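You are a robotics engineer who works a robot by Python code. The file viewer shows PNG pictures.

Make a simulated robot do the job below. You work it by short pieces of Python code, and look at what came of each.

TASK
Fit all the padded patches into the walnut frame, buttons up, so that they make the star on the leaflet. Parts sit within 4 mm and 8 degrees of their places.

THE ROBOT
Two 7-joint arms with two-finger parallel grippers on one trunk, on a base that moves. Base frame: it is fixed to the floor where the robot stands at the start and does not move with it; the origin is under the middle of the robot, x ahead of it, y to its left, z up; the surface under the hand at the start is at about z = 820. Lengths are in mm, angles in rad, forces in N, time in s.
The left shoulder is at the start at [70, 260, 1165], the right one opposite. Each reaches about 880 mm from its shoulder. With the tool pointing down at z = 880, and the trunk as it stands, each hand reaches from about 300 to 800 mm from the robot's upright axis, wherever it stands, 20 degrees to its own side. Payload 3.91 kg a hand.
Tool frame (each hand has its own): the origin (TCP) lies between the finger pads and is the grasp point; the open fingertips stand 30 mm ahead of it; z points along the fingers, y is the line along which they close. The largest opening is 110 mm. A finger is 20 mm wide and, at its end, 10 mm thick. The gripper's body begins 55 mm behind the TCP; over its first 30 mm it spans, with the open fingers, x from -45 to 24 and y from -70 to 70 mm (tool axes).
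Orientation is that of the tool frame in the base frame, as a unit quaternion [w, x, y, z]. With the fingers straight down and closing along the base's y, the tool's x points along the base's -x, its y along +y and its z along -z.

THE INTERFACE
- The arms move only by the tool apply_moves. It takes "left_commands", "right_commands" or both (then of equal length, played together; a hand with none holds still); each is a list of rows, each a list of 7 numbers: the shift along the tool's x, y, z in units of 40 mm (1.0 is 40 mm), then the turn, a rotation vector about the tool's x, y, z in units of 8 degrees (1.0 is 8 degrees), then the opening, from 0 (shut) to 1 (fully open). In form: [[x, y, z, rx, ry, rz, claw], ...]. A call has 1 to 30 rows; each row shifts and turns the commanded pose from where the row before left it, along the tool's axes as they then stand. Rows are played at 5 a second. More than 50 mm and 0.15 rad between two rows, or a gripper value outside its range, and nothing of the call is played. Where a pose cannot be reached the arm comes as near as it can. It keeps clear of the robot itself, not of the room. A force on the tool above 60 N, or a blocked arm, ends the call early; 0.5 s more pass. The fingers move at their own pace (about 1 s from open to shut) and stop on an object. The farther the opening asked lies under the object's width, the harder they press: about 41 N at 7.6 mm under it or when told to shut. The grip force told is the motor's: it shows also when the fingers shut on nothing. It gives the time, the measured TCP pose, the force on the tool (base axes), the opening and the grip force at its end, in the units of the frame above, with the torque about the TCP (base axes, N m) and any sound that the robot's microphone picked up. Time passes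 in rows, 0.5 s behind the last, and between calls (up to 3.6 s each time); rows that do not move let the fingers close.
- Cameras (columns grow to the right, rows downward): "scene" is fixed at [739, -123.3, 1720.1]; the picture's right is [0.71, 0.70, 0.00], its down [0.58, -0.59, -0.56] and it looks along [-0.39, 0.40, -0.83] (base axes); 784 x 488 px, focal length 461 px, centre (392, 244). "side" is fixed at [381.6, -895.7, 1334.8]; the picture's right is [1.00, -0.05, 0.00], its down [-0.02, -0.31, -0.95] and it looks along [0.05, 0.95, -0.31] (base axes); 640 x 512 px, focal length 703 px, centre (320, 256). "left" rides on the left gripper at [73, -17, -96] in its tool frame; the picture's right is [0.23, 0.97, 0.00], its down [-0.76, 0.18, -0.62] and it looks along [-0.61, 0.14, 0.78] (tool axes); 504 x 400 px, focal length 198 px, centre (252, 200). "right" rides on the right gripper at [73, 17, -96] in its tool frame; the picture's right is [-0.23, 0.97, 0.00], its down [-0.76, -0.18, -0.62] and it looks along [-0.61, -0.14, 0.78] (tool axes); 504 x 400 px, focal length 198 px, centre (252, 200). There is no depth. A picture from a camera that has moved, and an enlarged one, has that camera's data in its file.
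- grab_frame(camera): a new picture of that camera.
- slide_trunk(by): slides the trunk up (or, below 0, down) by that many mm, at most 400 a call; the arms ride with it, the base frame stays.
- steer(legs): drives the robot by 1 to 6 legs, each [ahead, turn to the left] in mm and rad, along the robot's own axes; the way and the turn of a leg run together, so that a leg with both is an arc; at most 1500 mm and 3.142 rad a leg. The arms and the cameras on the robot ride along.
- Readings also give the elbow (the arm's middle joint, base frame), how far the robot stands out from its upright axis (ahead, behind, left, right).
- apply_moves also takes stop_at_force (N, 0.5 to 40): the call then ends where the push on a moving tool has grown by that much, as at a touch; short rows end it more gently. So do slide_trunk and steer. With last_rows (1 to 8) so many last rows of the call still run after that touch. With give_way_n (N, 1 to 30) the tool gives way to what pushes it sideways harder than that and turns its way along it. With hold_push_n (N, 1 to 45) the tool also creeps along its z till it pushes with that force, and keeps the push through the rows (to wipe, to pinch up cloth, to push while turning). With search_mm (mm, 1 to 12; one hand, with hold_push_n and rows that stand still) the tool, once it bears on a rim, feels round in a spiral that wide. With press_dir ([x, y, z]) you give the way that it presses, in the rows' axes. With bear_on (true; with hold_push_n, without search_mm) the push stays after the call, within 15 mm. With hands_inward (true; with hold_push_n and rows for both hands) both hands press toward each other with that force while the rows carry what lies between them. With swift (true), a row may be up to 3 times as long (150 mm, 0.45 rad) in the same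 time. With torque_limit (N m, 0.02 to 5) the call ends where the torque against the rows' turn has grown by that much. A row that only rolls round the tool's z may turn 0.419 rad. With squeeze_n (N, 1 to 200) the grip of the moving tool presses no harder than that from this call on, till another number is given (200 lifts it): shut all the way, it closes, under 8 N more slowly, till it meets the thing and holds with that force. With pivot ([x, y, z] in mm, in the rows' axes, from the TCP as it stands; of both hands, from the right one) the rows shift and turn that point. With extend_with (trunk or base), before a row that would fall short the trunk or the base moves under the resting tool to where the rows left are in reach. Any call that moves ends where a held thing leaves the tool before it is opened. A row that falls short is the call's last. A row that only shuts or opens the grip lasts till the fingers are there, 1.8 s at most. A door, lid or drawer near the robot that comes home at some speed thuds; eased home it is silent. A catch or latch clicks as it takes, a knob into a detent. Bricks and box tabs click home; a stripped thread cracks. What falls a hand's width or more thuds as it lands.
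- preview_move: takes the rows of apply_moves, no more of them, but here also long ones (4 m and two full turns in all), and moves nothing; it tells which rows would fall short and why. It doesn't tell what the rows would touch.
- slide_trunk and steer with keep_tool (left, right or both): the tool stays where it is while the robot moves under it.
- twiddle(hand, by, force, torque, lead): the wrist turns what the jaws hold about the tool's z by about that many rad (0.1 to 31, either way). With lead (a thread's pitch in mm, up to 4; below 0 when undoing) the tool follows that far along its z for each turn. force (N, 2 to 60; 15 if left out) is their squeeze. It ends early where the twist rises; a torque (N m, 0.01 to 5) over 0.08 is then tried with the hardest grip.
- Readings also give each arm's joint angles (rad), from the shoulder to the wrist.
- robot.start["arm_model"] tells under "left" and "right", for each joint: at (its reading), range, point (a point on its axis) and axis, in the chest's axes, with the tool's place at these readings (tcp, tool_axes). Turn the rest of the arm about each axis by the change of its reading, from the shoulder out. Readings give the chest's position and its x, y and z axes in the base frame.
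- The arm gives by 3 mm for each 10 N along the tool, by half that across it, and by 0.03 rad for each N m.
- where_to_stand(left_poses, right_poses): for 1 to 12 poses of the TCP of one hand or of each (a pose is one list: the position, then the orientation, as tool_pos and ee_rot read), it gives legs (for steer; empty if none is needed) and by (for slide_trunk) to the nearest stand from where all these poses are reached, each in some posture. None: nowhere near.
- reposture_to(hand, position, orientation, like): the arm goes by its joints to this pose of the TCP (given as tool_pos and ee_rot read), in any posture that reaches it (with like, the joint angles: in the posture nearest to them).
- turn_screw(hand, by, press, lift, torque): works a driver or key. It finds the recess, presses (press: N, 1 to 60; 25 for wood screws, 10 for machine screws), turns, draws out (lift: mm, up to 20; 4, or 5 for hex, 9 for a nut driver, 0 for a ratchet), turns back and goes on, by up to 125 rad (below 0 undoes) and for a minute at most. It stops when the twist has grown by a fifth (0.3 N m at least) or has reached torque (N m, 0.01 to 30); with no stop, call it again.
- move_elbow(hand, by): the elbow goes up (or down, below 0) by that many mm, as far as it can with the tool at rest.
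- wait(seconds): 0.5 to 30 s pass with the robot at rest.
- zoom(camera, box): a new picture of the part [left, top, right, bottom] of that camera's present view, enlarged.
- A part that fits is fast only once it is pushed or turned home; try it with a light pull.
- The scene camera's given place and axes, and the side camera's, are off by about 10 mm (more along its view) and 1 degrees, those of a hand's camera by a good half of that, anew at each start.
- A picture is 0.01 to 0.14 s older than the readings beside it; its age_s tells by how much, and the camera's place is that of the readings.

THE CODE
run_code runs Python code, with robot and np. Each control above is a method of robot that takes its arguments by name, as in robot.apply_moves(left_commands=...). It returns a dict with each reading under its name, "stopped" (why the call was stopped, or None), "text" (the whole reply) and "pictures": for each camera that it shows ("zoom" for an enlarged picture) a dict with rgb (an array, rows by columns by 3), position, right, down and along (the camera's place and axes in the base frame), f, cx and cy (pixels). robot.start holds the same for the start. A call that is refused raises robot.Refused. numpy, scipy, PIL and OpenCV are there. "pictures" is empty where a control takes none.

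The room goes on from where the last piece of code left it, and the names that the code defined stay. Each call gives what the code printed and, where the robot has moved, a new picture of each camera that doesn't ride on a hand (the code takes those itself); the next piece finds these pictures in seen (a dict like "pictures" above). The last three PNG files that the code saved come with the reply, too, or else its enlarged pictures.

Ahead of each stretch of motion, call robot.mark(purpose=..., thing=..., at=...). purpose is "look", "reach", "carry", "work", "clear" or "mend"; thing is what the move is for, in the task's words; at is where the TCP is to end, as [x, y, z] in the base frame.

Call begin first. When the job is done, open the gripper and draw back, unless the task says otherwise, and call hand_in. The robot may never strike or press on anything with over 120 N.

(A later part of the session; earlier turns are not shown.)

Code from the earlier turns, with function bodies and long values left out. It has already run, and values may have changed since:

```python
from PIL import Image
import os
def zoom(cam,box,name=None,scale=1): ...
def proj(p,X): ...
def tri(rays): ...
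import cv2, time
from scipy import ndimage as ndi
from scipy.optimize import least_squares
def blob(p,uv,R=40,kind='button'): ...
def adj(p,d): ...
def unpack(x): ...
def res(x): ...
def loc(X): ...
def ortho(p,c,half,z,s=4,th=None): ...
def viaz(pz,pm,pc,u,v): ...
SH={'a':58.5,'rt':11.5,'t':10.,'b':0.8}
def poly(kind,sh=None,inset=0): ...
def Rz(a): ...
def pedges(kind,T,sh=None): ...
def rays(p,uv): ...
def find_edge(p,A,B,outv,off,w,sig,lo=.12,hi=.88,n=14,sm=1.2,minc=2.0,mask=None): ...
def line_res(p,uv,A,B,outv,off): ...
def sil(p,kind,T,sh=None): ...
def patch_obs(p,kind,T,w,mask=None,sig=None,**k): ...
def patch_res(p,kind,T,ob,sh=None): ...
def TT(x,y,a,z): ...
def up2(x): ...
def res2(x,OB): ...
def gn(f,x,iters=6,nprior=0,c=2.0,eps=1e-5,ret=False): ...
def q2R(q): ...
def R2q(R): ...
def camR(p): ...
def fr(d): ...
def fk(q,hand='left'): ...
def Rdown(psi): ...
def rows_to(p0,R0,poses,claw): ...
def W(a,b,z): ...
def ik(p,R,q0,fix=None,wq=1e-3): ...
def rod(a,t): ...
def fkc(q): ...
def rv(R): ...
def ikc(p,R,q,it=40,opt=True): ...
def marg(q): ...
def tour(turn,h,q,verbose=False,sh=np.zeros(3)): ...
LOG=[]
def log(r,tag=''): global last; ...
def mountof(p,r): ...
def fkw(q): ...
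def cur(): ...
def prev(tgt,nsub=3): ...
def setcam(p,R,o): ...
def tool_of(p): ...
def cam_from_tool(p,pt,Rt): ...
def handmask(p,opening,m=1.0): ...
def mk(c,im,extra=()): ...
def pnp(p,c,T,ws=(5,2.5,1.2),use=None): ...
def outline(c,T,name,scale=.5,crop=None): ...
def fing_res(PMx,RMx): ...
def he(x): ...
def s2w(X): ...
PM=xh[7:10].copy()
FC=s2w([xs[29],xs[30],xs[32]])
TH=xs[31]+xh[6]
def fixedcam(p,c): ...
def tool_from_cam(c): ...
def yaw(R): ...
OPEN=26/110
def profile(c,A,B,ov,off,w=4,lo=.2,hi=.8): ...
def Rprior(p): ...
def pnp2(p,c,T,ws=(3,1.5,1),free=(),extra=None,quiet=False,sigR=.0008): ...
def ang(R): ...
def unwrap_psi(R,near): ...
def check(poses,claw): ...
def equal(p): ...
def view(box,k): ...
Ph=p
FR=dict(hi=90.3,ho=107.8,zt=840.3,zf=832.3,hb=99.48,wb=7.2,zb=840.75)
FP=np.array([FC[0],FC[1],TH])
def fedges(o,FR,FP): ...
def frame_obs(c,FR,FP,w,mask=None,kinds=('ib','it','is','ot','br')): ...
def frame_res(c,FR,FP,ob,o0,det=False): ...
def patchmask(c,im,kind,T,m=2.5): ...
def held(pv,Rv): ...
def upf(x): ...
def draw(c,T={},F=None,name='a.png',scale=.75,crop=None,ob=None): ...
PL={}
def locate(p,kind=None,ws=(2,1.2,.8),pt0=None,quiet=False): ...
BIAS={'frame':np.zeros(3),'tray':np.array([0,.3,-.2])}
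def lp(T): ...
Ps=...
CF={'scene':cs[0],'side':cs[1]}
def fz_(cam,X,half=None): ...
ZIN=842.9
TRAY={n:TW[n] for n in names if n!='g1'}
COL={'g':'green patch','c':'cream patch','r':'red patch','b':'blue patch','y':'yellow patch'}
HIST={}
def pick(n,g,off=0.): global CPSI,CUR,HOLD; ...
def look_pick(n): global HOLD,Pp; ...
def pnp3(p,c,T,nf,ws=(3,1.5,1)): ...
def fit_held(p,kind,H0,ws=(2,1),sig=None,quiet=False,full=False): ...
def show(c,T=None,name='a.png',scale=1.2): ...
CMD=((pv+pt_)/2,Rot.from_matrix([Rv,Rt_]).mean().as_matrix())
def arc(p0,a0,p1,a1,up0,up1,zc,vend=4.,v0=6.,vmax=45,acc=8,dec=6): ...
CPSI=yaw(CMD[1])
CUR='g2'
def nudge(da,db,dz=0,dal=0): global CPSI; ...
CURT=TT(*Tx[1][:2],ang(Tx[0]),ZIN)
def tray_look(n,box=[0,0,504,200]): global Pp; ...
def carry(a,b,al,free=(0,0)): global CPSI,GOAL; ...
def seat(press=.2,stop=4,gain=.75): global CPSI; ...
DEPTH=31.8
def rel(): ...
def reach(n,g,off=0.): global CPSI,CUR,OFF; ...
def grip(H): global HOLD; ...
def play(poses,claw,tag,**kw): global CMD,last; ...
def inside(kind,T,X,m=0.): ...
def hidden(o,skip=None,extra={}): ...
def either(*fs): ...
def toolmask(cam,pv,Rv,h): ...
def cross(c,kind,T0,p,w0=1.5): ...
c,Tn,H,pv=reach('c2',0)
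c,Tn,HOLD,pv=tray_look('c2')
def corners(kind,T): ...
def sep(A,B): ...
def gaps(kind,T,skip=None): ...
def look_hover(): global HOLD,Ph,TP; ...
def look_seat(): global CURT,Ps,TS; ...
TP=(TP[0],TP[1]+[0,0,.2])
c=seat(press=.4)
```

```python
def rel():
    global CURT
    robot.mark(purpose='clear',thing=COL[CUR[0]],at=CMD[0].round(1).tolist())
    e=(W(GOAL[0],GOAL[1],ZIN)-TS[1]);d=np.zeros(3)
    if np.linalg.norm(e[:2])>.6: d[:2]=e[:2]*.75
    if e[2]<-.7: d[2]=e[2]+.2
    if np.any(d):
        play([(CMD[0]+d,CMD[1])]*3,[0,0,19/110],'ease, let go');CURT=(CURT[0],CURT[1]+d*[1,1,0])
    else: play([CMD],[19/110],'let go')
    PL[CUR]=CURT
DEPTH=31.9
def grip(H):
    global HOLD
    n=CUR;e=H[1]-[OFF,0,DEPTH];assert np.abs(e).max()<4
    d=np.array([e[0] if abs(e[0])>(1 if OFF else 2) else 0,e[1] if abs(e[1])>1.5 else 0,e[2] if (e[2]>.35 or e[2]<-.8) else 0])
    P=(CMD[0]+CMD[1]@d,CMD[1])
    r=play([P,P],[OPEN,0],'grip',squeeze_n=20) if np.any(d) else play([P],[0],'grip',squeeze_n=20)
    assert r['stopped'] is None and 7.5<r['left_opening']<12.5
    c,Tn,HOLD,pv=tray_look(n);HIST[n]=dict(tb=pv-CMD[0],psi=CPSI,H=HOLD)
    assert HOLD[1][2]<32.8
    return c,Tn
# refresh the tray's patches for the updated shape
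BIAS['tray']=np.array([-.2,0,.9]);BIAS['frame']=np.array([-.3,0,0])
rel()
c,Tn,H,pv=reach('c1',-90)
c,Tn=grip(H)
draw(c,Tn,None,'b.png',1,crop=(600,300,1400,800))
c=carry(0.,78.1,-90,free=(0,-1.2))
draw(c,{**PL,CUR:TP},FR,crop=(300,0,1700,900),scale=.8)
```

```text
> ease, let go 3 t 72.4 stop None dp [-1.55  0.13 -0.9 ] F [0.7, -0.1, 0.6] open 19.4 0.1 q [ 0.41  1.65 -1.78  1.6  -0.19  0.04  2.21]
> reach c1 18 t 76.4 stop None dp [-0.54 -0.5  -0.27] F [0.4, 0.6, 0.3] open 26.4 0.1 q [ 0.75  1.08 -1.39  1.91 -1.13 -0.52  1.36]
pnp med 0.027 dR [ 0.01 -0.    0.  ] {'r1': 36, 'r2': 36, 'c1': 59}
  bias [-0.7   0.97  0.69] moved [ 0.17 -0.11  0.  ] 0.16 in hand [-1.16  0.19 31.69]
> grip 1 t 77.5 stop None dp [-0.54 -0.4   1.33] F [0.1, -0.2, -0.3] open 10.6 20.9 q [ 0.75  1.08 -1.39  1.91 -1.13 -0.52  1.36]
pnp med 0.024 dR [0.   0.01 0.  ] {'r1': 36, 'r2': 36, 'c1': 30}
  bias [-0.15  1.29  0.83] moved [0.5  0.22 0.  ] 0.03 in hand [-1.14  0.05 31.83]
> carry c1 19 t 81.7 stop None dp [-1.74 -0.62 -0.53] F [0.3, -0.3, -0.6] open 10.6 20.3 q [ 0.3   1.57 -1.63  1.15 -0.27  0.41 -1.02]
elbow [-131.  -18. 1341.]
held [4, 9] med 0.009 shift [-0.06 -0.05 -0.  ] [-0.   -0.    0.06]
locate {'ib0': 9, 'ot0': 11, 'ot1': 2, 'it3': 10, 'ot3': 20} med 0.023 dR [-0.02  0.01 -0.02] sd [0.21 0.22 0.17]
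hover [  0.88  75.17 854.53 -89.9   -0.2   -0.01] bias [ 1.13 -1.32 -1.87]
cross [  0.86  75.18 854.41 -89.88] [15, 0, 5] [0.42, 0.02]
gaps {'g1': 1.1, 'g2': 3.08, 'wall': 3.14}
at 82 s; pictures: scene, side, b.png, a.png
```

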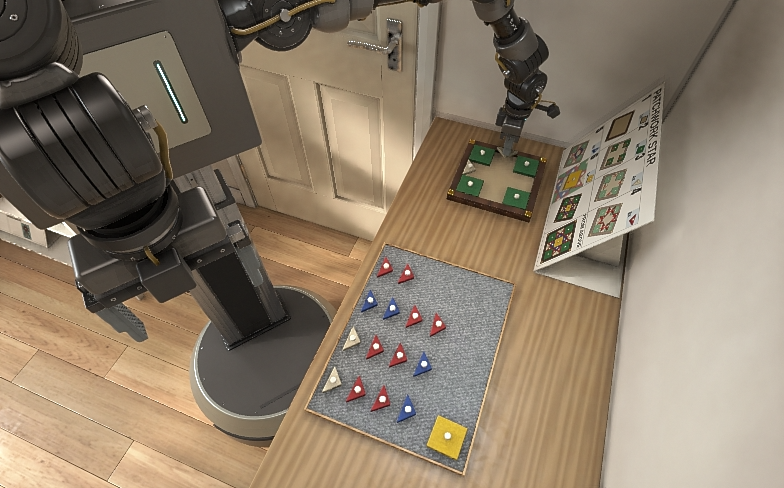

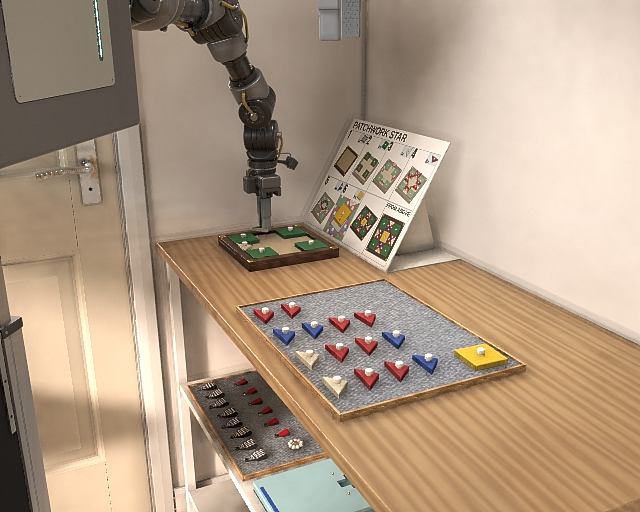

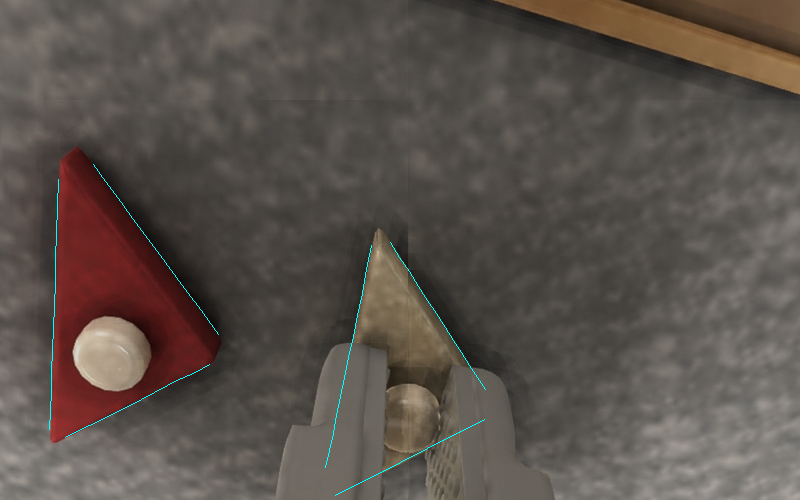

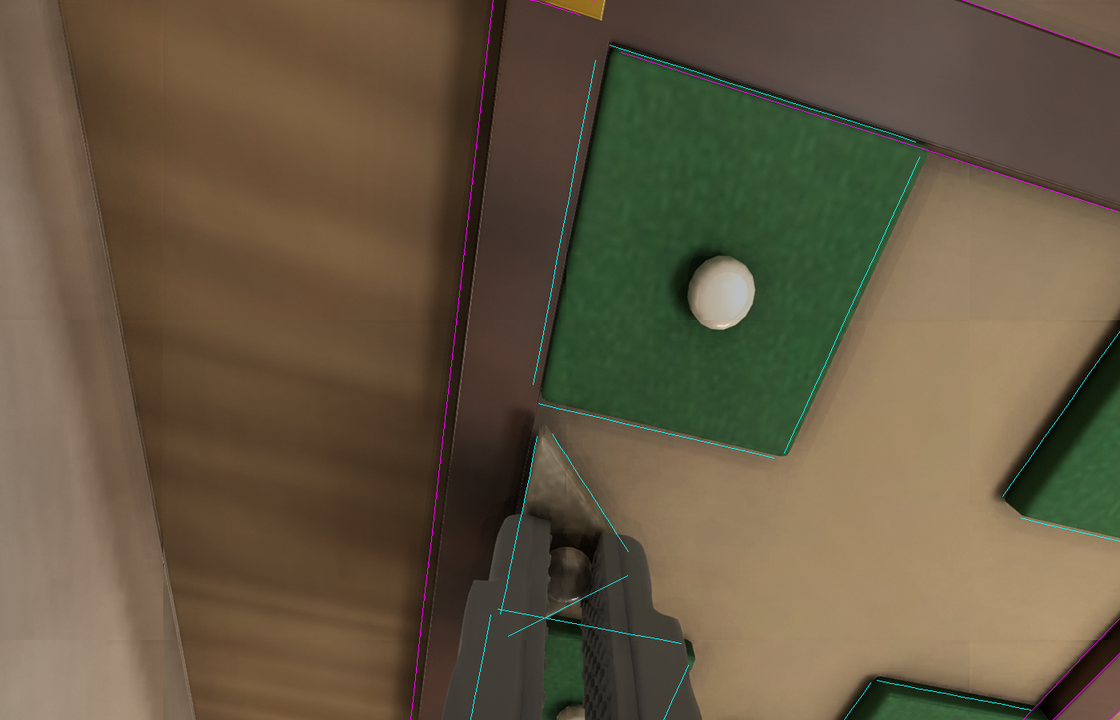

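```python
def find_edge(p,A,B,outv,off,w,sig,lo=.12,hi=.88,n=14,sm=1.2,minc=2.0,mask=None):
    o=np.array(p['position']);pts=[];H,Wd=p['rgb'].shape[:2]
    lg=isinstance(sig,tuple);sg=np.array(sig,float)
    d=(B-A)/np.linalg.norm(B-A)
    nn=np.cross(d,A-o);nn/=np.linalg.norm(nn)
    if nn@outv<0: nn=-nn
    for s in np.linspace(lo,hi,n):
        X=A+(B-A)*s+nn*off
        if (X-o)@p['along']<20: continue
        u=proj(p,X)
        if not(0<u[0]<Wd and 0<u[1]<H): continue
        if mask is not None and mask(X): continue
        t=proj(p,X+d)-u;t/=np.linalg.norm(t);m=np.array([t[1],-t[0]]);k=(proj(p,X+nn)-u)@m
        if k<0:m=-m;k=-k
        wp=max(w*k,3);ss=np.arange(-wp-4,wp+4.01,.25)
        G=u+ss[:,None,None]*m+np.arange(-3,3.1,1)[None,:,None]*t-.5
        if G[...,0].min()<0 or G[...,1].min()<0 or G[...,0].max()>Wd-1 or G[...,1].max()>H-1: continue
        pr=cv2.remap(p['rgb'],G[...,0].astype(np.float32),G[...,1].astype(np.float32),cv2.INTER_LINEAR).astype(float).mean(1)
        if lg: pr=70*np.log(pr+6)
        g=-ndi.gaussian_filter1d(pr@sg,sm*4,order=1)*4
        g2=g[16:-16];i=np.argmax(g2)
        if i==0 or i==len(g2)-1 or g2[i]<minc: continue
        a,b,c=g2[i-1:i+2];di=.5*(a-c)/(a-2*b+c)
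        pts.append(u+m*(ss[16+i]+di*.25))
    return np.array(pts).reshape(-1,2)
_fe=fedges
def fedges(o,FR,FP):
    E=_fe(o,FR,FP)
    for k,v in E.items():
        if k[0]=='ot': E[k]=(*v[:3],(-.4,-.6,1.))
    return E
def locate(p,kind=None,ws=(2.5,1.2,.7),pt0=None,quiet=False,marks='grb'):
    c=cam_from_tool(p,CMD[0]+BIAS['frame'] if pt0 is None else pt0,tool_of(p)[1]);Rp=Rprior(p);o0=np.array(c['position'])
    for w in ws:
        im=handmask(p,p['rd']['left_opening'],2)
        if kind: im=patchmask(c,im,kind,held(*tool_from_cam(c)),2.5)
        o=np.array(c['position']);m0=mk(c,im)
        OB={n:patch_obs(c,n[0],T,w,mask=either(m0,hidden(o,skip=n)),n=12) for n,T in PL.items() if n[0] in marks}
        OB={n:ob for n,ob in OB.items() if ob}
        for n,T in PL.items(): im=patchmask(c,im,n[0],T,.8)
        ob=frame_obs(c,FR,FP,w,mask=mk(c,im))
        def f(d):
            cc=adj(c,d);return np.concatenate([frame_res(cc,FR,FP,ob,o)/(.25*w)]+[patch_res(cc,n[0],PL[n],u)/(.5*w) for n,u in OB.items()]+[rv(Rp.T@camR(cc))/.0007,(cc['position']-o0)/1.5])
        d,r,sd=gn(f,np.zeros(6),3,nprior=6,ret=True);c=adj(c,d)
    if not quiet:
        cnt={}
        for k,v in frame_res(c,FR,FP,ob,o,True).items(): cnt.setdefault(k[0]+str(k[1]),[]).extend(v)
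        print('locate',' '.join('%s:%d/%.2f'%(k,len(v),np.median(v)) for k,v in cnt.items()),'|',' '.join('%s:%d/%.2f'%(n,sum(len(e[2]) for e in u),np.median(np.abs(patch_res(c,n[0],PL[n],u)))) for n,u in OB.items()),'dR',np.degrees(rv(Rp.T@camR(c))),'sd',sd[:3])
    return c
c=locate(Ph,'c');pv,Rv=tool_from_cam(c);TP=held(pv,Rv);print('hover',lp(TP),'bias',pv-CMD[0]);print(gaps('c',TP))
Tx=cross(c,'c',TP,Ph)
draw(c,{**PL,CUR:TP},FR,crop=(300,0,1900,1100),scale=.8);os.remove('b.png')
```

```text
locate ib0:9/-0.05 ot0:12/-0.10 br0:2/-0.18 ot1:22/0.02 it3:10/0.22 ot3:19/0.01 | g1:36/0.06 g3:40/0.05 g4:36/0.21 dR [-0.03 -0.03 -0.07] sd [0.1  0.12 0.08]
hover [  0.65  77.02 856.44 -89.88  -0.15  -0.05] bias [0.23 0.28 0.04]
{'g1': 1.33, 'g2': 2.85, 'wall': 1.27}
cross [  0.66  77.06 856.71 -89.81] [32, 32, 5] [0.15, 0.04, 0.01]
at 82 s; pictures: a.png
```

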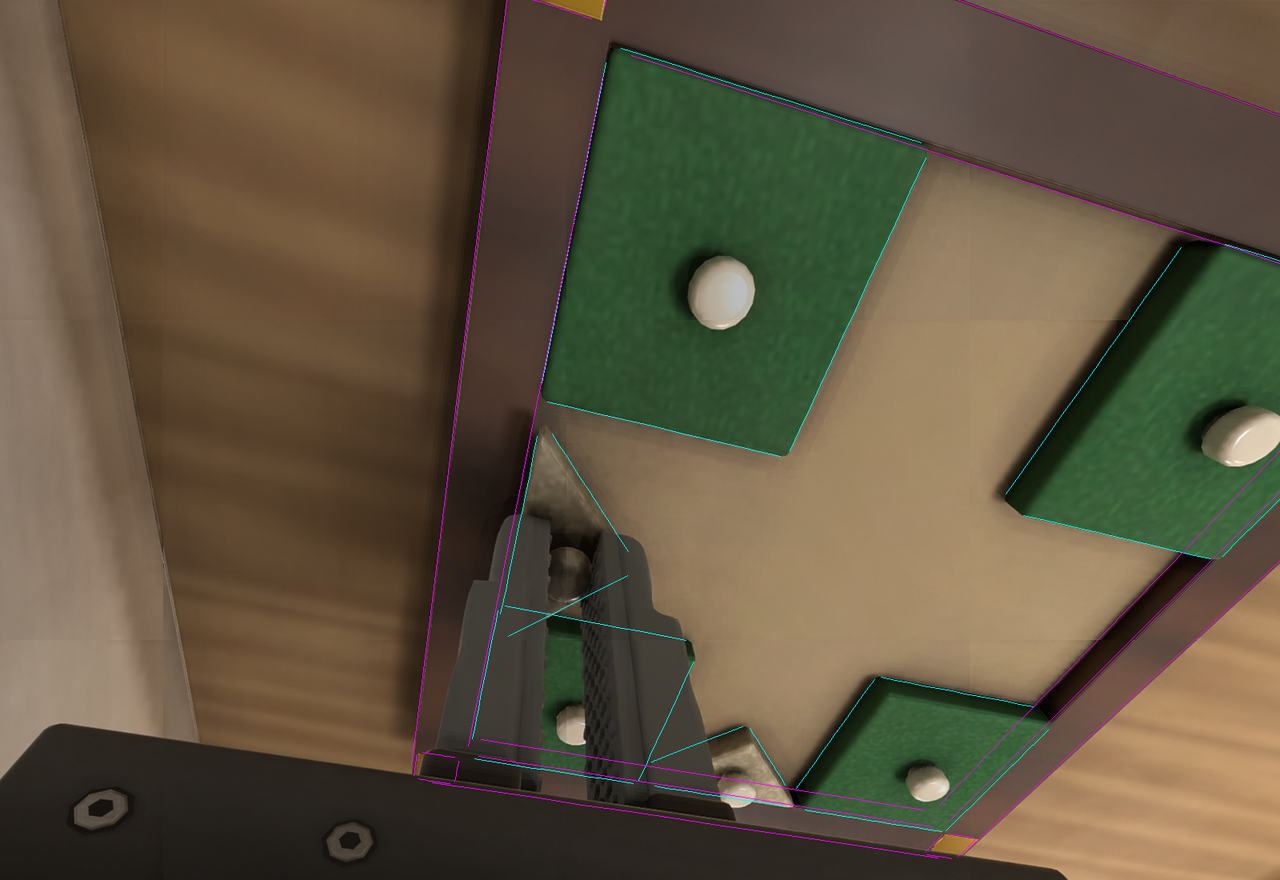

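```python
def ok_seat(tol=1.2):
    e=lp(TS)[:3]-[GOAL[0],GOAL[1],ZIN]
    return last['stopped'] is None and np.abs(e[:2]).max()<tol and e[2]<1.3
def ok_hover():
    e=lp(TP)[:2]-np.array(GOAL[:2])-GOAL[3];da=(lp(TP)[3]-GOAL[2]+180)%360-180
    return np.linalg.norm(e)<2.2 and abs(da)<2 and np.linalg.norm(HIST[CUR]['x'])<.8 and np.linalg.norm(HIST[CUR]['hb'])<2.4
c=seat(press=.4)
if ok_seat():
    rel()
    c,Tn,H,pv=reach('c3',-180)
    c,Tn=grip(H)
    draw(c,Tn,None,'b.png',.8,crop=(600,300,1400,800))
    c=carry(78.1,0.1,180,free=(-1.2,0))
draw(c,{**PL,CUR:TP},FR,crop=(300,0,1700,900),scale=.7)
```

```text
corr [-0.49 -0.09] 0.0 13.9
> seat 7 t 83.9 stop stopped in row 7 (left hand): the force on the tool changed by as much as was asked; the commanded pose now lies on the row's line, as far along as the tool got dp [-0.66 -1.05  0.31] F [-0.3, -0.1, 1.1] open 10.6 20.5 q [ 0.29  1.53 -1.64  1.1  -0.24  0.42 -1.01]
   TEXT: ["stopped in row 7 (left hand): the force on the tool changed by as much as was asked; the commanded pose now lies on the row's line, as far along as the tool got"]
locate ib0:9/-0.07 ot0:8/-0.11 ot1:22/0.02 it3:10/0.15 ot3:16/0.02 | g1:36/0.05 g3:25/0.03 g4:31/0.20 dR [ 0.01 -0.06 -0.01] sd [0.1  0.12 0.08]
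seated [  0.53  77.67 843.11 -89.83  -0.09  -0.02] bias [0.78 0.01 0.65]
cross [  0.02  77.96 842.77 -89.59] [4, 6, 9] [0.31, 0.03, 0.46]
  error [ 0.27 -0.29  0.04] gaps {'g1': 1.72, 'g2': 2.46, 'wall': 0.46}
at 84 s; pictures: scene, side, a.png
```

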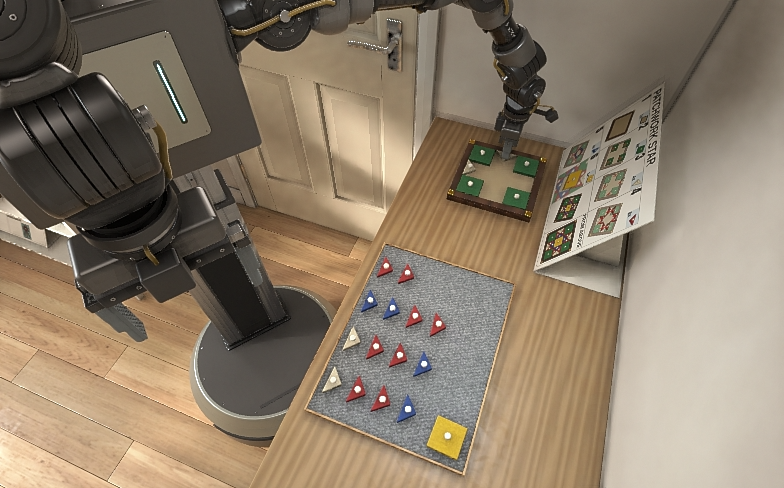

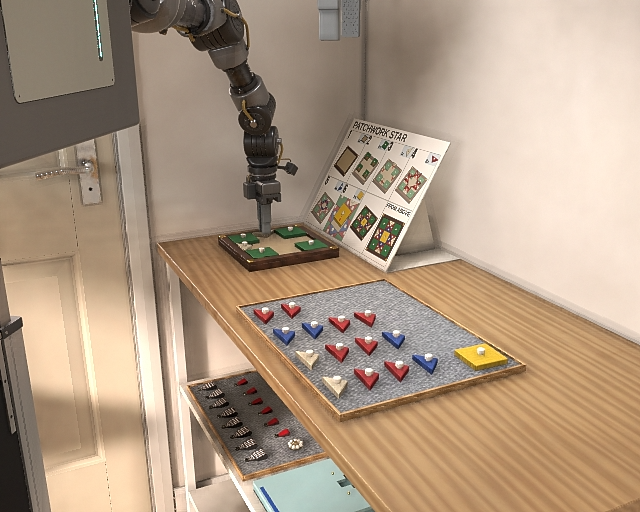

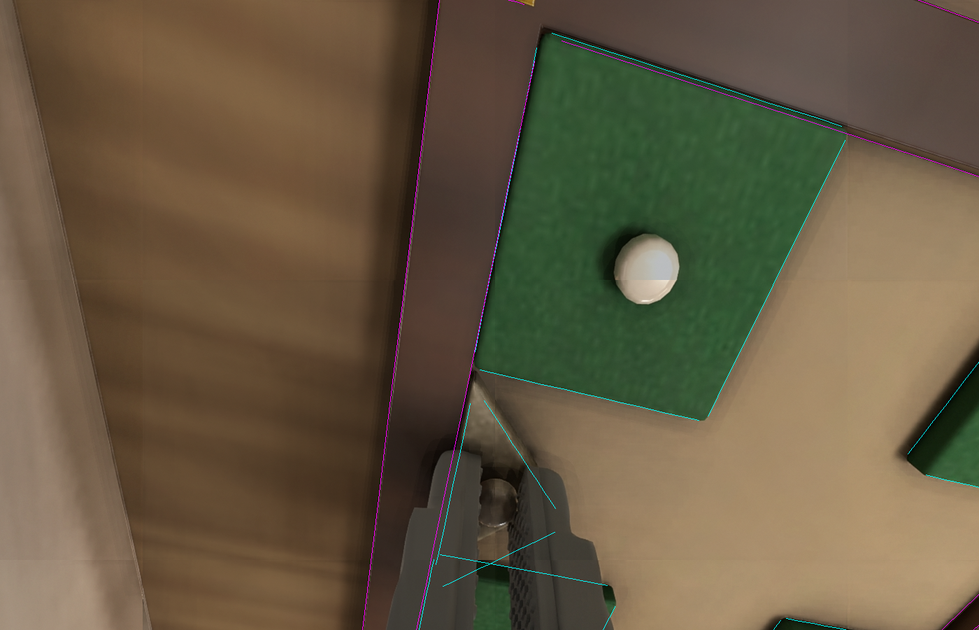

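```python
def fix_cmd():
    global CMD
    if last['stopped'] is not None:
        dz=HIST[CUR]['sb'][2]-.1;CMD=(CMD[0]+[0,0,max(dz,0)],CMD[1]);print('cmd z +',dz.round(2))
def ok_seat(tol=1.2):
    e=lp(TS)[:3]-[GOAL[0],GOAL[1],ZIN]
    good=np.abs(e[:2]).max()<tol and e[2]<(1.3 if last['stopped'] is None else .6)
    if good: fix_cmd()
    return good
if ok_seat():
    rel()
    c,Tn,H,pv=reach('c3',-180)
    c,Tn=grip(H)
    draw(c,Tn,None,'b.png',.8,crop=(600,300,1400,800))
    c=carry(78.1,0.1,180,free=(-1.2,0))
draw(c,{**PL,CUR:TP},FR,crop=(300,0,1700,900),scale=.7)
```

```text
cmd z + 0.55
> let go 1 t 84.4 stop None dp [-0.46 -0.95 -0.54] F [0.1, -0.3, 0.4] open 19.3 0.0 q [ 0.29  1.53 -1.64  1.1  -0.24  0.42 -1.01]
> reach c3 22 t 89.3 stop None dp [ 1.2  -0.85  0.73] F [-1.3, 0.7, 0.5] open 26.3 0.0 q [ 1.15  0.48 -1.91  1.89 -1.17 -0.51  0.47]
pnp med 0.042 dR [ 0.02 -0.02  0.04] {'r1': 4, 'b1': 35, 'b2': 36, 'c3': 38, 'r5': 36, 'r6': 13, 'c4': 18, 'r7': 36, 'r8': 28}
  bias [1.2  0.56 1.41] moved [ 0.15 -0.15  0.  ] -0.09 in hand [-1.39  0.19 32.41]
> grip 2 t 90.6 stop None dp [ 1.6  -0.75  1.04] F [0.2, 0.2, 0.1] open 10.1 20.8 q [ 1.15  0.48 -1.91  1.88 -1.17 -0.51  0.47]
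pnp med 0.039 dR [ 0.03 -0.06  0.09] {'r1': 4, 'b1': 35, 'b2': 36, 'c3': 20, 'r5': 36, 'r6': 13, 'c4': 18, 'r7': 36, 'r8': 28}
  bias [1.6  0.52 1.64] moved [ 0.35 -0.23  0.  ] -0.56 in hand [-1.59  0.15 32.14]
> carry c3 29 t 96.9 stop None dp [-1.95  0.08 -0.34] F [0.5, 0.3, -0.7] open 10.1 20.4 q [ 0.92  1.45 -1.94  1.05 -0.59  0.36  2.05]
elbow [-101.  -50. 1318.]
held [8, 17] med 0.016 shift [0.07 0.03 0.  ] [ 0.   -0.   -0.05]
locate ot0:12/-0.19 br0:16/-0.07 ot1:19/0.03 br1:8/-0.07 ib3:3/0.01 it3:5/0.59 ot3:13/-0.10 br3:8/-0.08 | g1:47/0.10 g2:12/0.31 g3:48/0.06 dR [ 0.02 -0.01 -0.  ] sd [0.12 0.1  0.06]
hover [ 75.89   0.61 856.65 179.94   0.03   0.1 ] bias [-1.49  0.17  0.25]
cross [ 75.97   0.6  856.78 179.93] [16, 23, 12] [0.06, 0.03, 0.11]
gaps {'g1': 1.54, 'g3': 2.32, 'wall': 2.44}
at 97 s; pictures: scene, side, b.png, a.png
```

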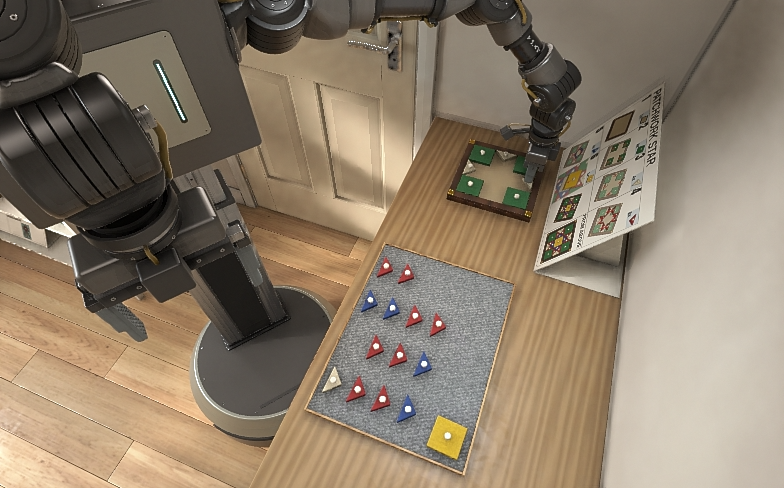

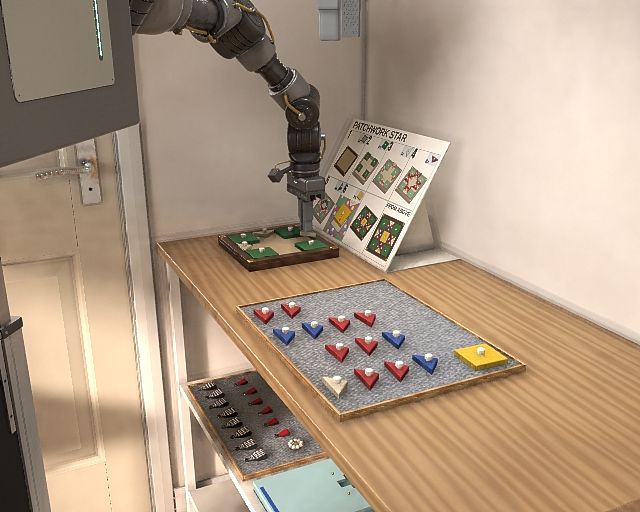

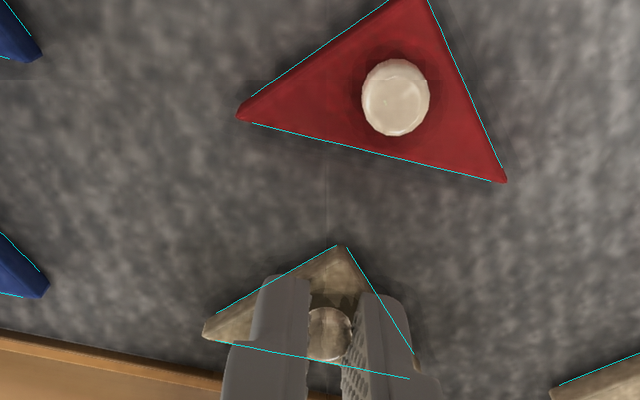

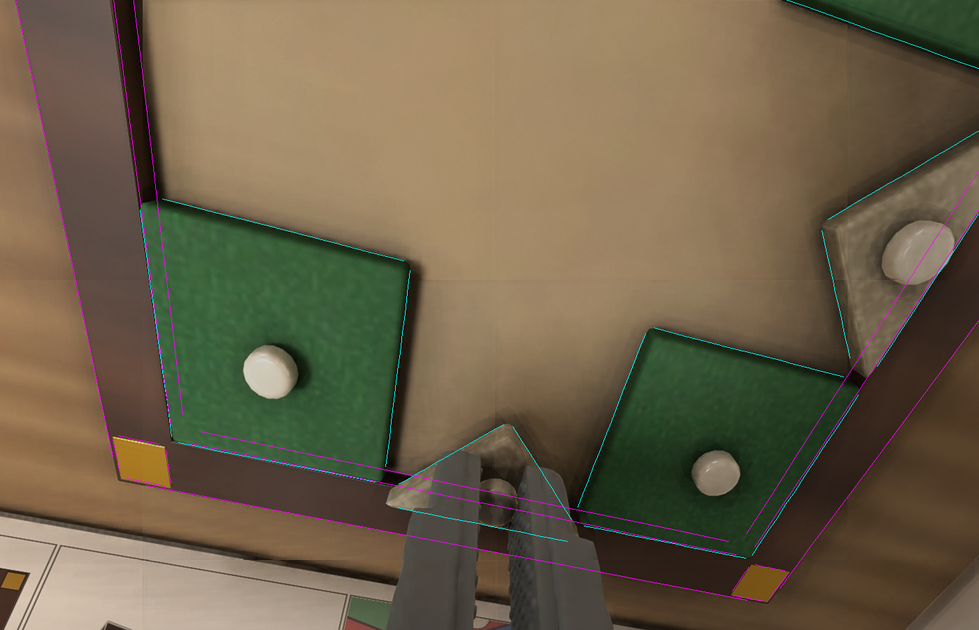

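```python
c=seat(press=.3)
if ok_seat():
    rel()
    PM=PM+[.85,0,0];BIAS['tray']=np.array([0,.2,1.4]);BIAS['frame']=np.array([-.1,0,0])
    c,Tn,H,pv=reach('c4',-90)
    c,Tn=grip(H)
    draw(c,Tn,None,'b.png',.6,crop=(600,300,1400,800))
    c=carry(-0.2,-78.1,90,free=(0,1.2))
    if ok_hover(): c=seat(press=.3)
draw(c,{**PL,CUR:held(*tool_from_cam(c))},FR,crop=(300,0,1700,900),scale=.7)
```

```text
corr [ 0.76 -0.39] 0.0 14.1
> seat 7 t 98.9 stop None dp [-2.1  -0.32  0.31] F [0.3, -0.6, 0.0] open 10.1 20.2 q [ 0.87  1.41 -1.94  1.01 -0.55  0.39  2.08]
locate ot0:14/-0.19 br0:16/-0.06 ot1:15/0.02 br1:8/-0.07 ib3:5/0.07 it3:5/0.60 ot3:13/-0.11 br3:8/-0.09 | g1:47/0.10 g2:9/0.33 g3:48/0.05 dR [ 0.01 -0.02 -0.03] sd [0.12 0.09 0.06]
seated [  77.39   -0.54  842.97 -179.56    0.05    0.05] bias [-1.59 -0.75  0.62]
cross [  77.38   -0.54  843.   -179.66] [0, 9, 8] [0.09, 0.02]
  error [-0.72 -0.64  0.09] gaps {'g1': 2.59, 'g3': 1.27, 'wall': 0.76}
> ease, let go 3 t 99.8 stop None dp [-0.41 -0.17 -0.69] F [-0.2, 0.0, 0.0] open 19.5 0.1 q [ 0.87  1.41 -1.94  1.   -0.55  0.39  2.08]
> reach c4 23 t 104.8 stop None dp [1.94 0.12 2.13] F [1.9, 0.3, 0.8] open 26.6 0.1 q [ 1.18  0.27 -1.86  1.61 -1.19 -0.39  1.96]
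pnp med 0.048 dR [-0.    0.03  0.02] {'r5': 27, 'r6': 23, 'b3': 3, 'c4': 65, 'r7': 20, 'r8': 21, 'b4': 14}
  bias [0.77 0.24 2.25] moved [ 0.17 -0.16  0.  ] 0.28 in hand [ 0.   -0.58 32.76]
> grip 2 t 106.4 stop None dp [ 0.24 -0.28  0.79] F [0.4, 0.6, 0.0] open 10.5 20.8 q [ 1.18  0.27 -1.86  1.6  -1.19 -0.39  1.96]
pnp med 0.021 dR [-0.01  0.01  0.  ] {'r5': 25, 'r6': 23, 'b3': 3, 'c4': 33, 'r7': 21, 'r8': 21, 'b4': 14}
  bias [ 0.93 -0.05  2.  ] moved [0.89 0.06 0.  ] 0.62 in hand [ 0.23  0.07 31.65]
> carry c4 23 t 111.5 stop None dp [-0.9  -0.67  1.25] F [-0.3, -0.1, 0.4] open 10.5 20.7 q [ 0.93  1.58 -1.91  1.57 -0.59  0.01  2.22]
elbow [-125.  -22. 1348.]
held [24, 10] med 0.012 shift [ 0.01  0.02 -0.  ] [ 0.    0.   -0.04]
locate ot1:14/0.28 ot2:11/0.11 ot3:23/-0.00 | g1:36/0.14 g2:40/0.10 g4:36/0.12 dR [-0.09 -0.06  0.  ] sd [0.11 0.13 0.08]
hover [ -0.78 -76.51 857.11  90.08  -0.14   0.15] bias [-0.8   0.24  0.71]
cross [ -0.82 -76.5  857.39  90.09] [20, 20, 18] [0.59, 0.07, 0.03]
gaps {'g3': 2.77, 'g4': 1.54, 'wall': 1.81}
corr [ 0.44 -0.29] 0.0 14.5
> seat 7 t 113.2 stop None dp [-0.08  0.54 -0.74] F [0.4, 0.0, 1.3] open 10.5 20.6 q [ 0.9   1.54 -1.92  1.54 -0.55  0.01  2.23]
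locate ot1:12/0.30 ot2:6/0.08 ot3:20/-0.02 | g1:33/0.15 g2:28/0.21 g4:36/0.10 dR [ 0.01 -0.11  0.03] sd [0.1  0.12 0.09]
seated [  0.04 -78.69 842.97  90.08  -0.19   0.11] bias [-0.21 -0.27  1.09]
cross [  0.17 -78.56 843.01  90.17] [4, 11, 12] [0.09, 0.1, 0.02]
  error [ 0.3  -0.52  0.09] gaps {'g3': 1.89, 'g4': 2.43, 'wall': -0.31}
at 113 s; pictures: scene, side, b.png, a.png
```

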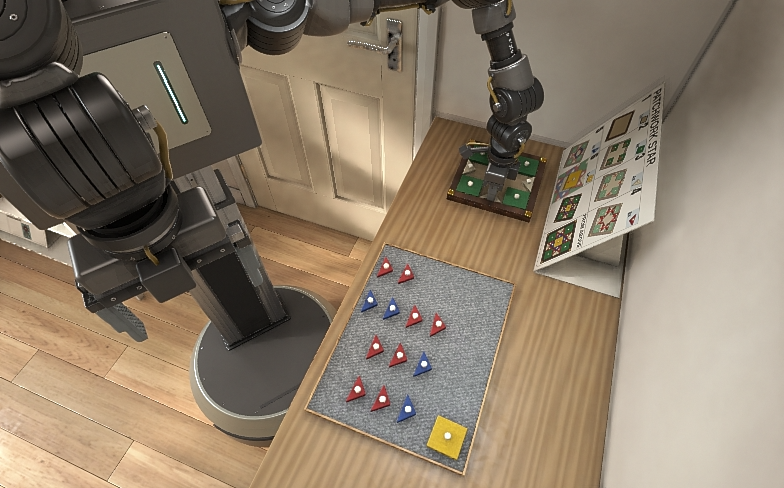

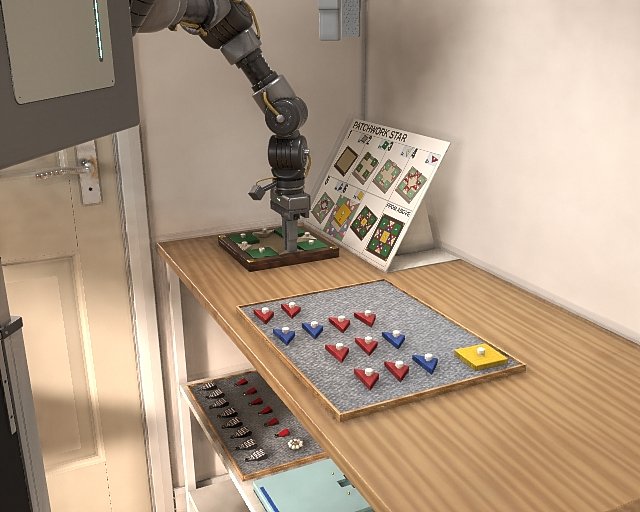

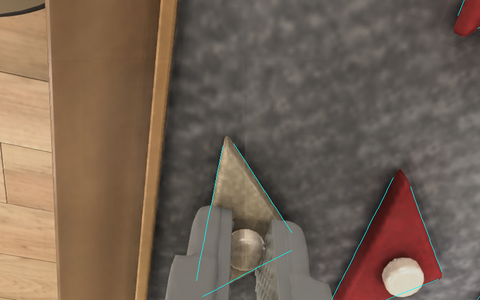

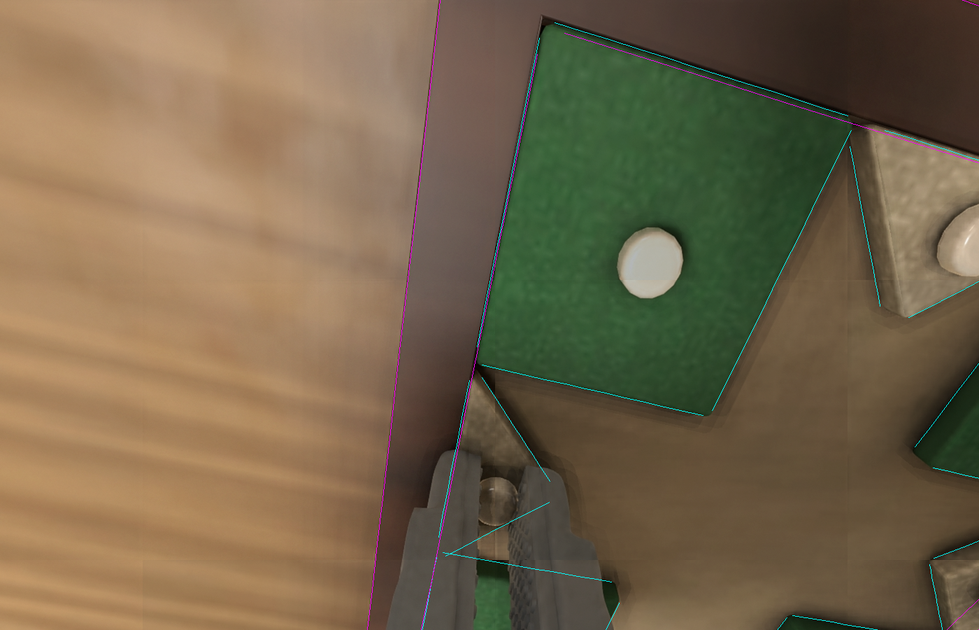

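```python
def survey(name=None,upd=True,kinds='grb'):
    """fixed cameras: the frame and the placed patches"""
    cams_=[]
    for cam,box in (('scene',[432,135,562,225]),('side',[215,200,345,290])):
        p=zoom(cam,box);cams_.append(setcam(p,camR(CF[cam]),CF[cam]['position']))
    O=[frame_obs(c,FR,FP,1.5,kinds=('br','ot')) for c in cams_]
    f=lambda d:np.concatenate([frame_res(c,FR,FP+d,o,np.array(c['position']))/.2 for c,o in zip(cams_,O)])
    d=gn(f,np.zeros(3),3);print('frame moved',d[:2],np.degrees(d[2]).round(2))
    out={}
    for n,T0 in PL.items():
        if n[0] not in kinds: continue
        T=T0
        for w in(1.2,.8):
            OB=[(c,patch_obs(c,n[0],T,w,n=16,mask=hidden(c['position'],skip=n))) for c in cams_]
            Tn=lambda d:(Rz(d[2])@T0[0],T0[1]+[d[0],d[1],0])
            d,r,sd=gn(lambda d:np.concatenate([patch_res(cc,n[0],Tn(d),o)/.4 for cc,o in OB]+[d/[.4,.4,.01]]),np.zeros(3),3,nprior=3,ret=True);T=Tn(d)
        out[n]=T;print('  ',n,lp(T0)[[0,1,3]],'->',lp(T)[[0,1,3]],[sum(len(u[2]) for u in o) for _,o in OB])
    if name:
        c=dict(cams_[0]);c['rgb']=cv2.resize(c['rgb'],None,fx=1,fy=1);Image.fromarray(ortho(c,FC,112,ZIN,s=4)).save(name)
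    return out
def aim(kind,a,b,al,nb,g):
    """place near a,b with gaps g to the two neighbours nb"""
    f=lambda x:np.array([sep(corners(kind,TT(*W(*x,0)[:2],TH+np.radians(al),ZIN)),corners(n[0],PL[n]))-gg for n,gg in zip(nb,g)])
    return least_squares(f,[a,b]).x
def fingerclear(a,b,psl,off=0,h=9.5):
    R=Rdown(TH+np.radians(psl));p=W(a,b,0)-R[:,0]*off;best=99
    for n,T in PL.items():
        q=np.abs((T[1]-p)@R)[:2];best=min(best,np.hypot(max(q[0]-10,0),max(q[1]-h-10.5,0))-6)
    return round(float(best),1)
GOAL=(*lp(TS)[:2],*GOAL[2:])
BIAS['tray']=np.array([.1,.1,1.7]);BIAS['frame']=np.array([-.3,0,.6])
rel()
c,Tn,H,pv=reach('r3',-45)
c,Tn=grip(H)
draw(c,Tn,None,'b.png',.8,crop=(600,300,1400,800))
S=survey('a.png',kinds='gc')
```

```text
> let go 1 t 113.7 stop None dp [ 0.12  0.54 -0.94] F [0.3, -0.5, 1.1] open 19.2 0.1 q [ 0.9   1.54 -1.92  1.53 -0.55  0.01  2.23]
> reach r3 16 t 117.4 stop None dp [-0.18 -1.1   0.93] F [0.2, 0.8, 0.0] open 26.4 0.1 q [ 1.15  0.82 -1.88  1.83 -1.03 -0.43  2.37]
pnp med 0.032 dR [-0.   -0.03  0.03] {'r2': 16, 'b1': 23, 'b2': 36, 'r3': 45, 'r5': 33}
  bias [-0.39  0.08  1.82] moved [0.05 0.09 0.  ] -0.02 in hand [-0.38  0.25 32.02]
> grip 1 t 118.8 stop None dp [-0.38 -1.1   0.73] F [-1.0, -1.1, 1.2] open 10.7 20.0 q [ 1.15  0.82 -1.88  1.83 -1.03 -0.43  2.37]
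pnp med 0.026 dR [-0.   -0.02  0.03] {'r2': 16, 'b1': 23, 'b2': 36, 'r3': 32, 'r5': 33}
  bias [-0.5   0.16  1.57] moved [-0.35  0.2   0.  ] 0.16 in hand [-0.14  0.21 31.77]
frame moved [-0.1   0.02] 0.02
   g1 [60.57 60.57  0.19] -> [60.48 60.45  0.17] [64, 45]
   g2 [-60.65  59.77   0.18] -> [-60.71  59.33   0.09] [0, 36]
   g3 [ 60.37 -60.38   0.3 ] -> [ 60.31 -60.72   0.54] [48, 26]
   g4 [-60.76 -60.88  -0.14] -> [-60.73 -61.45  -0.01] [0, 29]
   c2 [-77.83  -0.46  -0.08] -> [-77.77  -0.39   0.31] [5, 10]
   c1 [  0.27  77.81 -89.83] -> [  0.27  77.44 -89.63] [6, 11]
   c3 [  77.92   -0.06 -179.56] -> [  77.63   -0.4  -179.65] [32, 9]
   c4 [  0.1  -78.62  90.08] -> [  0.3  -78.61  90.15] [26, 8]
at 119 s; pictures: scene, side, b.png, a.png
```

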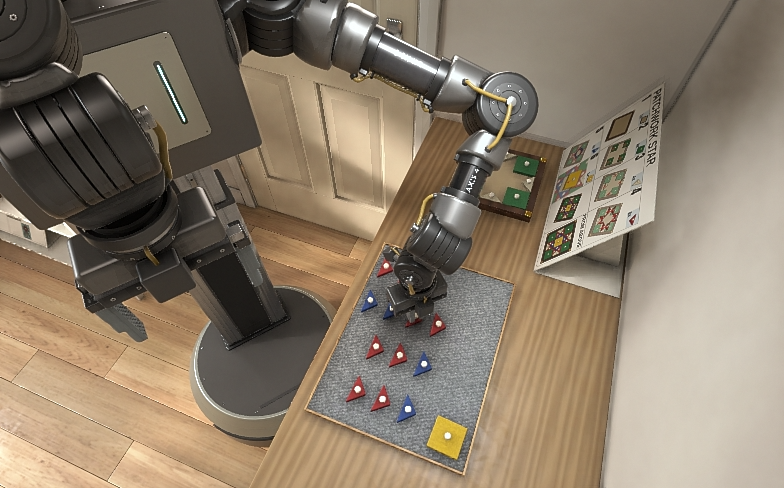

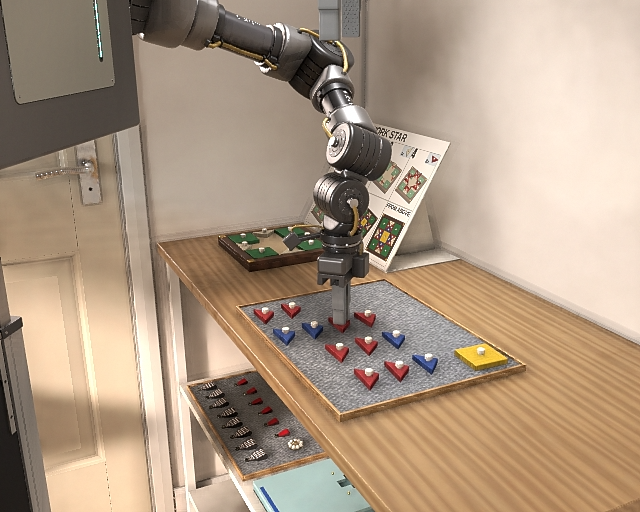

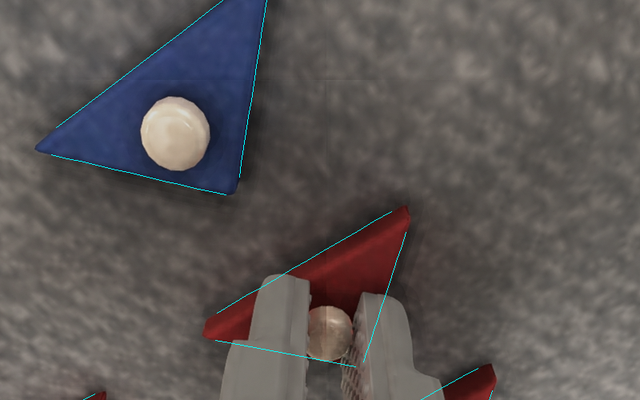

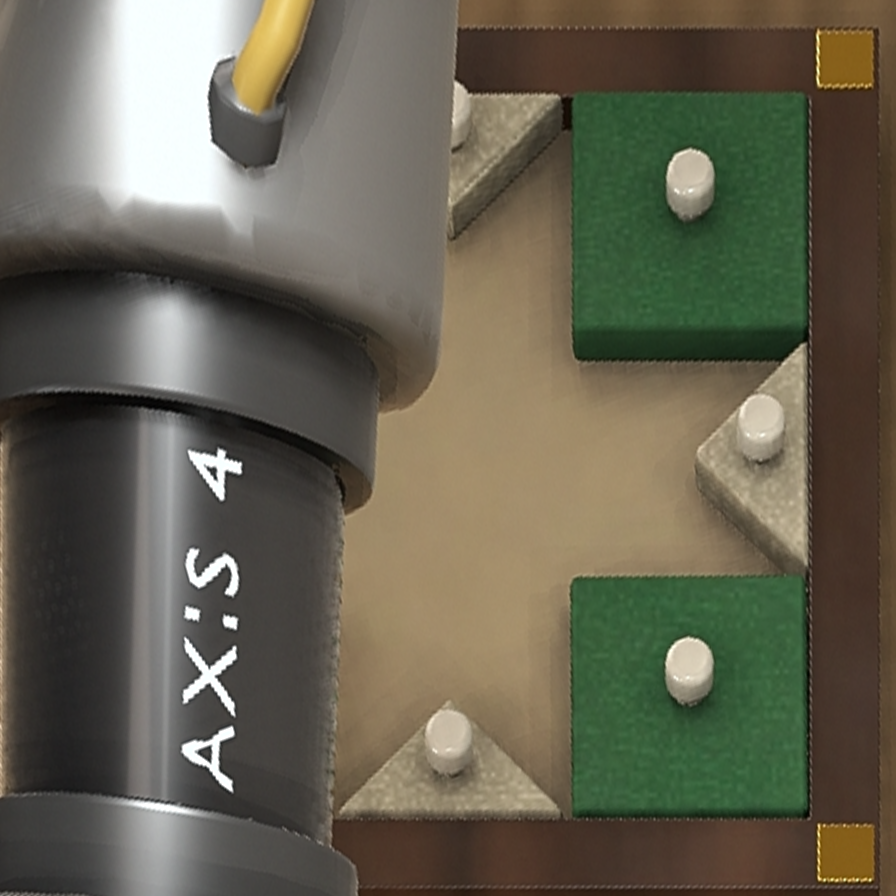

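```python
def plan(kind,a,b,al,nb,g=(.6,.8),gi=(1.5,1.6)):
    t=aim(kind,a,b,al,nb,g);i=aim(kind,a,b,al,nb,gi)
    T=lambda x:TT(*W(*x,0)[:2],TH+np.radians(al),ZIN)
    psl=np.degrees(CPSI-(ang(Rdown(CPSI)@HOLD[0])-TH+np.pi)%(2*np.pi)+np.pi-TH)+al
    fc=fingerclear(*t,psl,HOLD[1][0])
    print('aim',t,'way in',i-t,gaps(kind,T(t)),gaps(kind,T(i)),'psi',psl.round(0),'finger room',fc)
    assert np.abs(t-[a,b]).max()<1.8 and fc>3 and min(gaps(kind,T(i)).values())>.7
    return t[0],t[1],al,tuple(i-t)
def put(kind,a,b,al,nb,**k):
    c=carry(*plan(kind,a,b,al,nb,**k))
    if ok_hover(): c=seat(press=.3)
    else: print('NOT LOWERED')
    return c
def pic(c,name='a.png'): draw(c,{**PL,CUR:held(*tool_from_cam(c))},None,name,crop=(450,200,1550,900),scale=.8)
c=put('r',-17.57,-60,0,['g4','c4']);pic(c);os.remove('b.png')
```

```text
aim [-18.55 -62.18] way in [0.9  2.04] {'g4': 0.6, 'c4': 0.8, 'wall': -0.79} {'g4': 1.5, 'c4': 1.6, 'wall': 1.25} psi -45.0 finger room 9.0
Traceback (most recent call last):
  File "code50", line 16, in <module>
    c=put('r',-17.57,-60,0,['g4','c4']);pic(c);os.remove('b.png')
  File "code50", line 11, in put
    c=carry(*plan(kind,a,b,al,nb,**k))
             ~~~~^^^^^^^^^^^^^^^^^^^^
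  File "code50", line 8, in plan
    assert np.abs(t-[a,b]).max()<1.8 and fc>3 and min(gaps(kind,T(i)).values())>.7
           ^^^^^^^^^^^^^^^^^^^^^^^^^^^^^^^^^^^^^^^^^^^^^^^^^^^^^^^^^^^^^^^^^^^^^^^
AssertionError
at 119 s; pictures: none, as the robot has not moved
```

```python
def plan(kind,a,b,al,nb):
    T=lambda x:TT(*W(*x,0)[:2],TH+np.radians(al),ZIN)
    G=lambda x,n:sep(corners(kind,T(x)),corners(n[0],PL[n]))
    ap=np.array([np.cos(np.radians(al)),np.sin(np.radians(al))]).round();x=np.array([a,b],float)
    if kind=='r':
        out=np.sign(x)*(1-np.abs(ap));t=x+out*.4
        t=t+ap*(.75-G(t,nb[0]));t=t-out*max(0,1.0-G(t,nb[1]))*1.414
        i=t+ap*.8;i=i-out*max(0,1.7-G(i,nb[1]))*1.414
    else:
        t=aim(kind,a,b,al,nb,(1.0,1.0));ex=(t-x)@ap
        if ex>1.1: t=t-ap*(ex-1.1)
        i=t-ap*max(.5,(1.8-G(t,nb[0]))*1.414)
    psl=np.degrees(CPSI-(ang(Rdown(CPSI)@HOLD[0])-TH+np.pi)%(2*np.pi)+np.pi-TH)+al
    fc=fingerclear(*t,psl,HOLD[1][0])
    print('aim',t,'way in',i-t,gaps(kind,T(t)),gaps(kind,T(i)),'psi',psl.round(0),'finger room',fc)
    assert np.abs(t-[a,b]).max()<1.8 and fc>3 and min(gaps(kind,T(i)).values())>.7
    return t[0],t[1],al,tuple(i-t)
c=put('r',-17.57,-60,0,['g4','c4']);pic(c)
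```

```text
aim [-18.39 -60.4 ] way in [0.8  0.45] {'g4': 0.75, 'c4': 1.95, 'wall': 0.99} {'g4': 1.55, 'c4': 1.7, 'wall': 1.44} psi -45.0 finger room 10.1
> carry r3 18 t 122.7 stop None dp [-1.16 -0.8  -0.77] F [0.4, 0.2, 0.4] open 10.7 19.3 q [ 0.93  1.61 -1.97  1.59 -0.53  0.01  1.43]
elbow [-135.  -16. 1358.]
held [3, 12, 22] med 0.038 shift [-0.06 -0.04 -0.  ] [ 0.   -0.   -0.17]
locate ot0:8/-0.37 br0:8/-0.08 ot1:4/0.19 br1:7/0.05 ot2:11/-0.03 br2:8/-0.21 ot3:14/-0.04 br3:8/-0.09 | g1:48/0.10 g2:22/0.09 g3:17/0.19 g4:46/0.17 dR [-0.06 -0.1  -0.01] sd [0.11 0.1  0.06]
hover [-18.38 -59.65 856.65   0.2   -0.05   0.18] bias [-1.26  0.12  0.85]
cross [-18.53 -59.53 857.03   0.19] [32, 19, 18] [0.12, 0.19, 0.05]
gaps {'g4': 0.58, 'c4': 2.52, 'wall': 1.76}
corr [ 0.65 -0.27] 0.0 14.2
> seat 7 t 124.9 stop stopped in row 7 (left hand): the force on the tool changed by as much as was asked; the commanded pose now lies on the row's line, as far along as the tool got dp [-0.9   1.12  1.47] F [0.6, 0.1, 0.5] open 10.7 19.9 q [ 0.9   1.57 -1.99  1.56 -0.48  0.01  1.44]
   TEXT: ["stopped in row 7 (left hand): the force on the tool changed by as much as was asked; the commanded pose now lies on the row's line, as far along as the tool got"]
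locate ot0:2/-0.34 br0:5/0.09 br1:4/-0.18 ot2:10/-0.05 br2:8/-0.15 ot3:13/-0.05 br3:8/-0.09 | g1:48/0.08 g2:21/0.09 g3:12/0.10 g4:36/0.14 dR [-0.03 -0.03  0.02] sd [0.11 0.1  0.06]
seated [-18.22 -60.95 842.76   0.19  -0.02   0.13] bias [-0.74 -0.32  1.21]
cross [-18.23 -60.91 842.78   0.16] [0, 4, 6] [0.01, 0.02]
  error [ 0.17 -0.53 -0.13] gaps {'g4': 0.82, 'c4': 1.42, 'wall': 0.42}
at 125 s; pictures: scene, side, a.png
```

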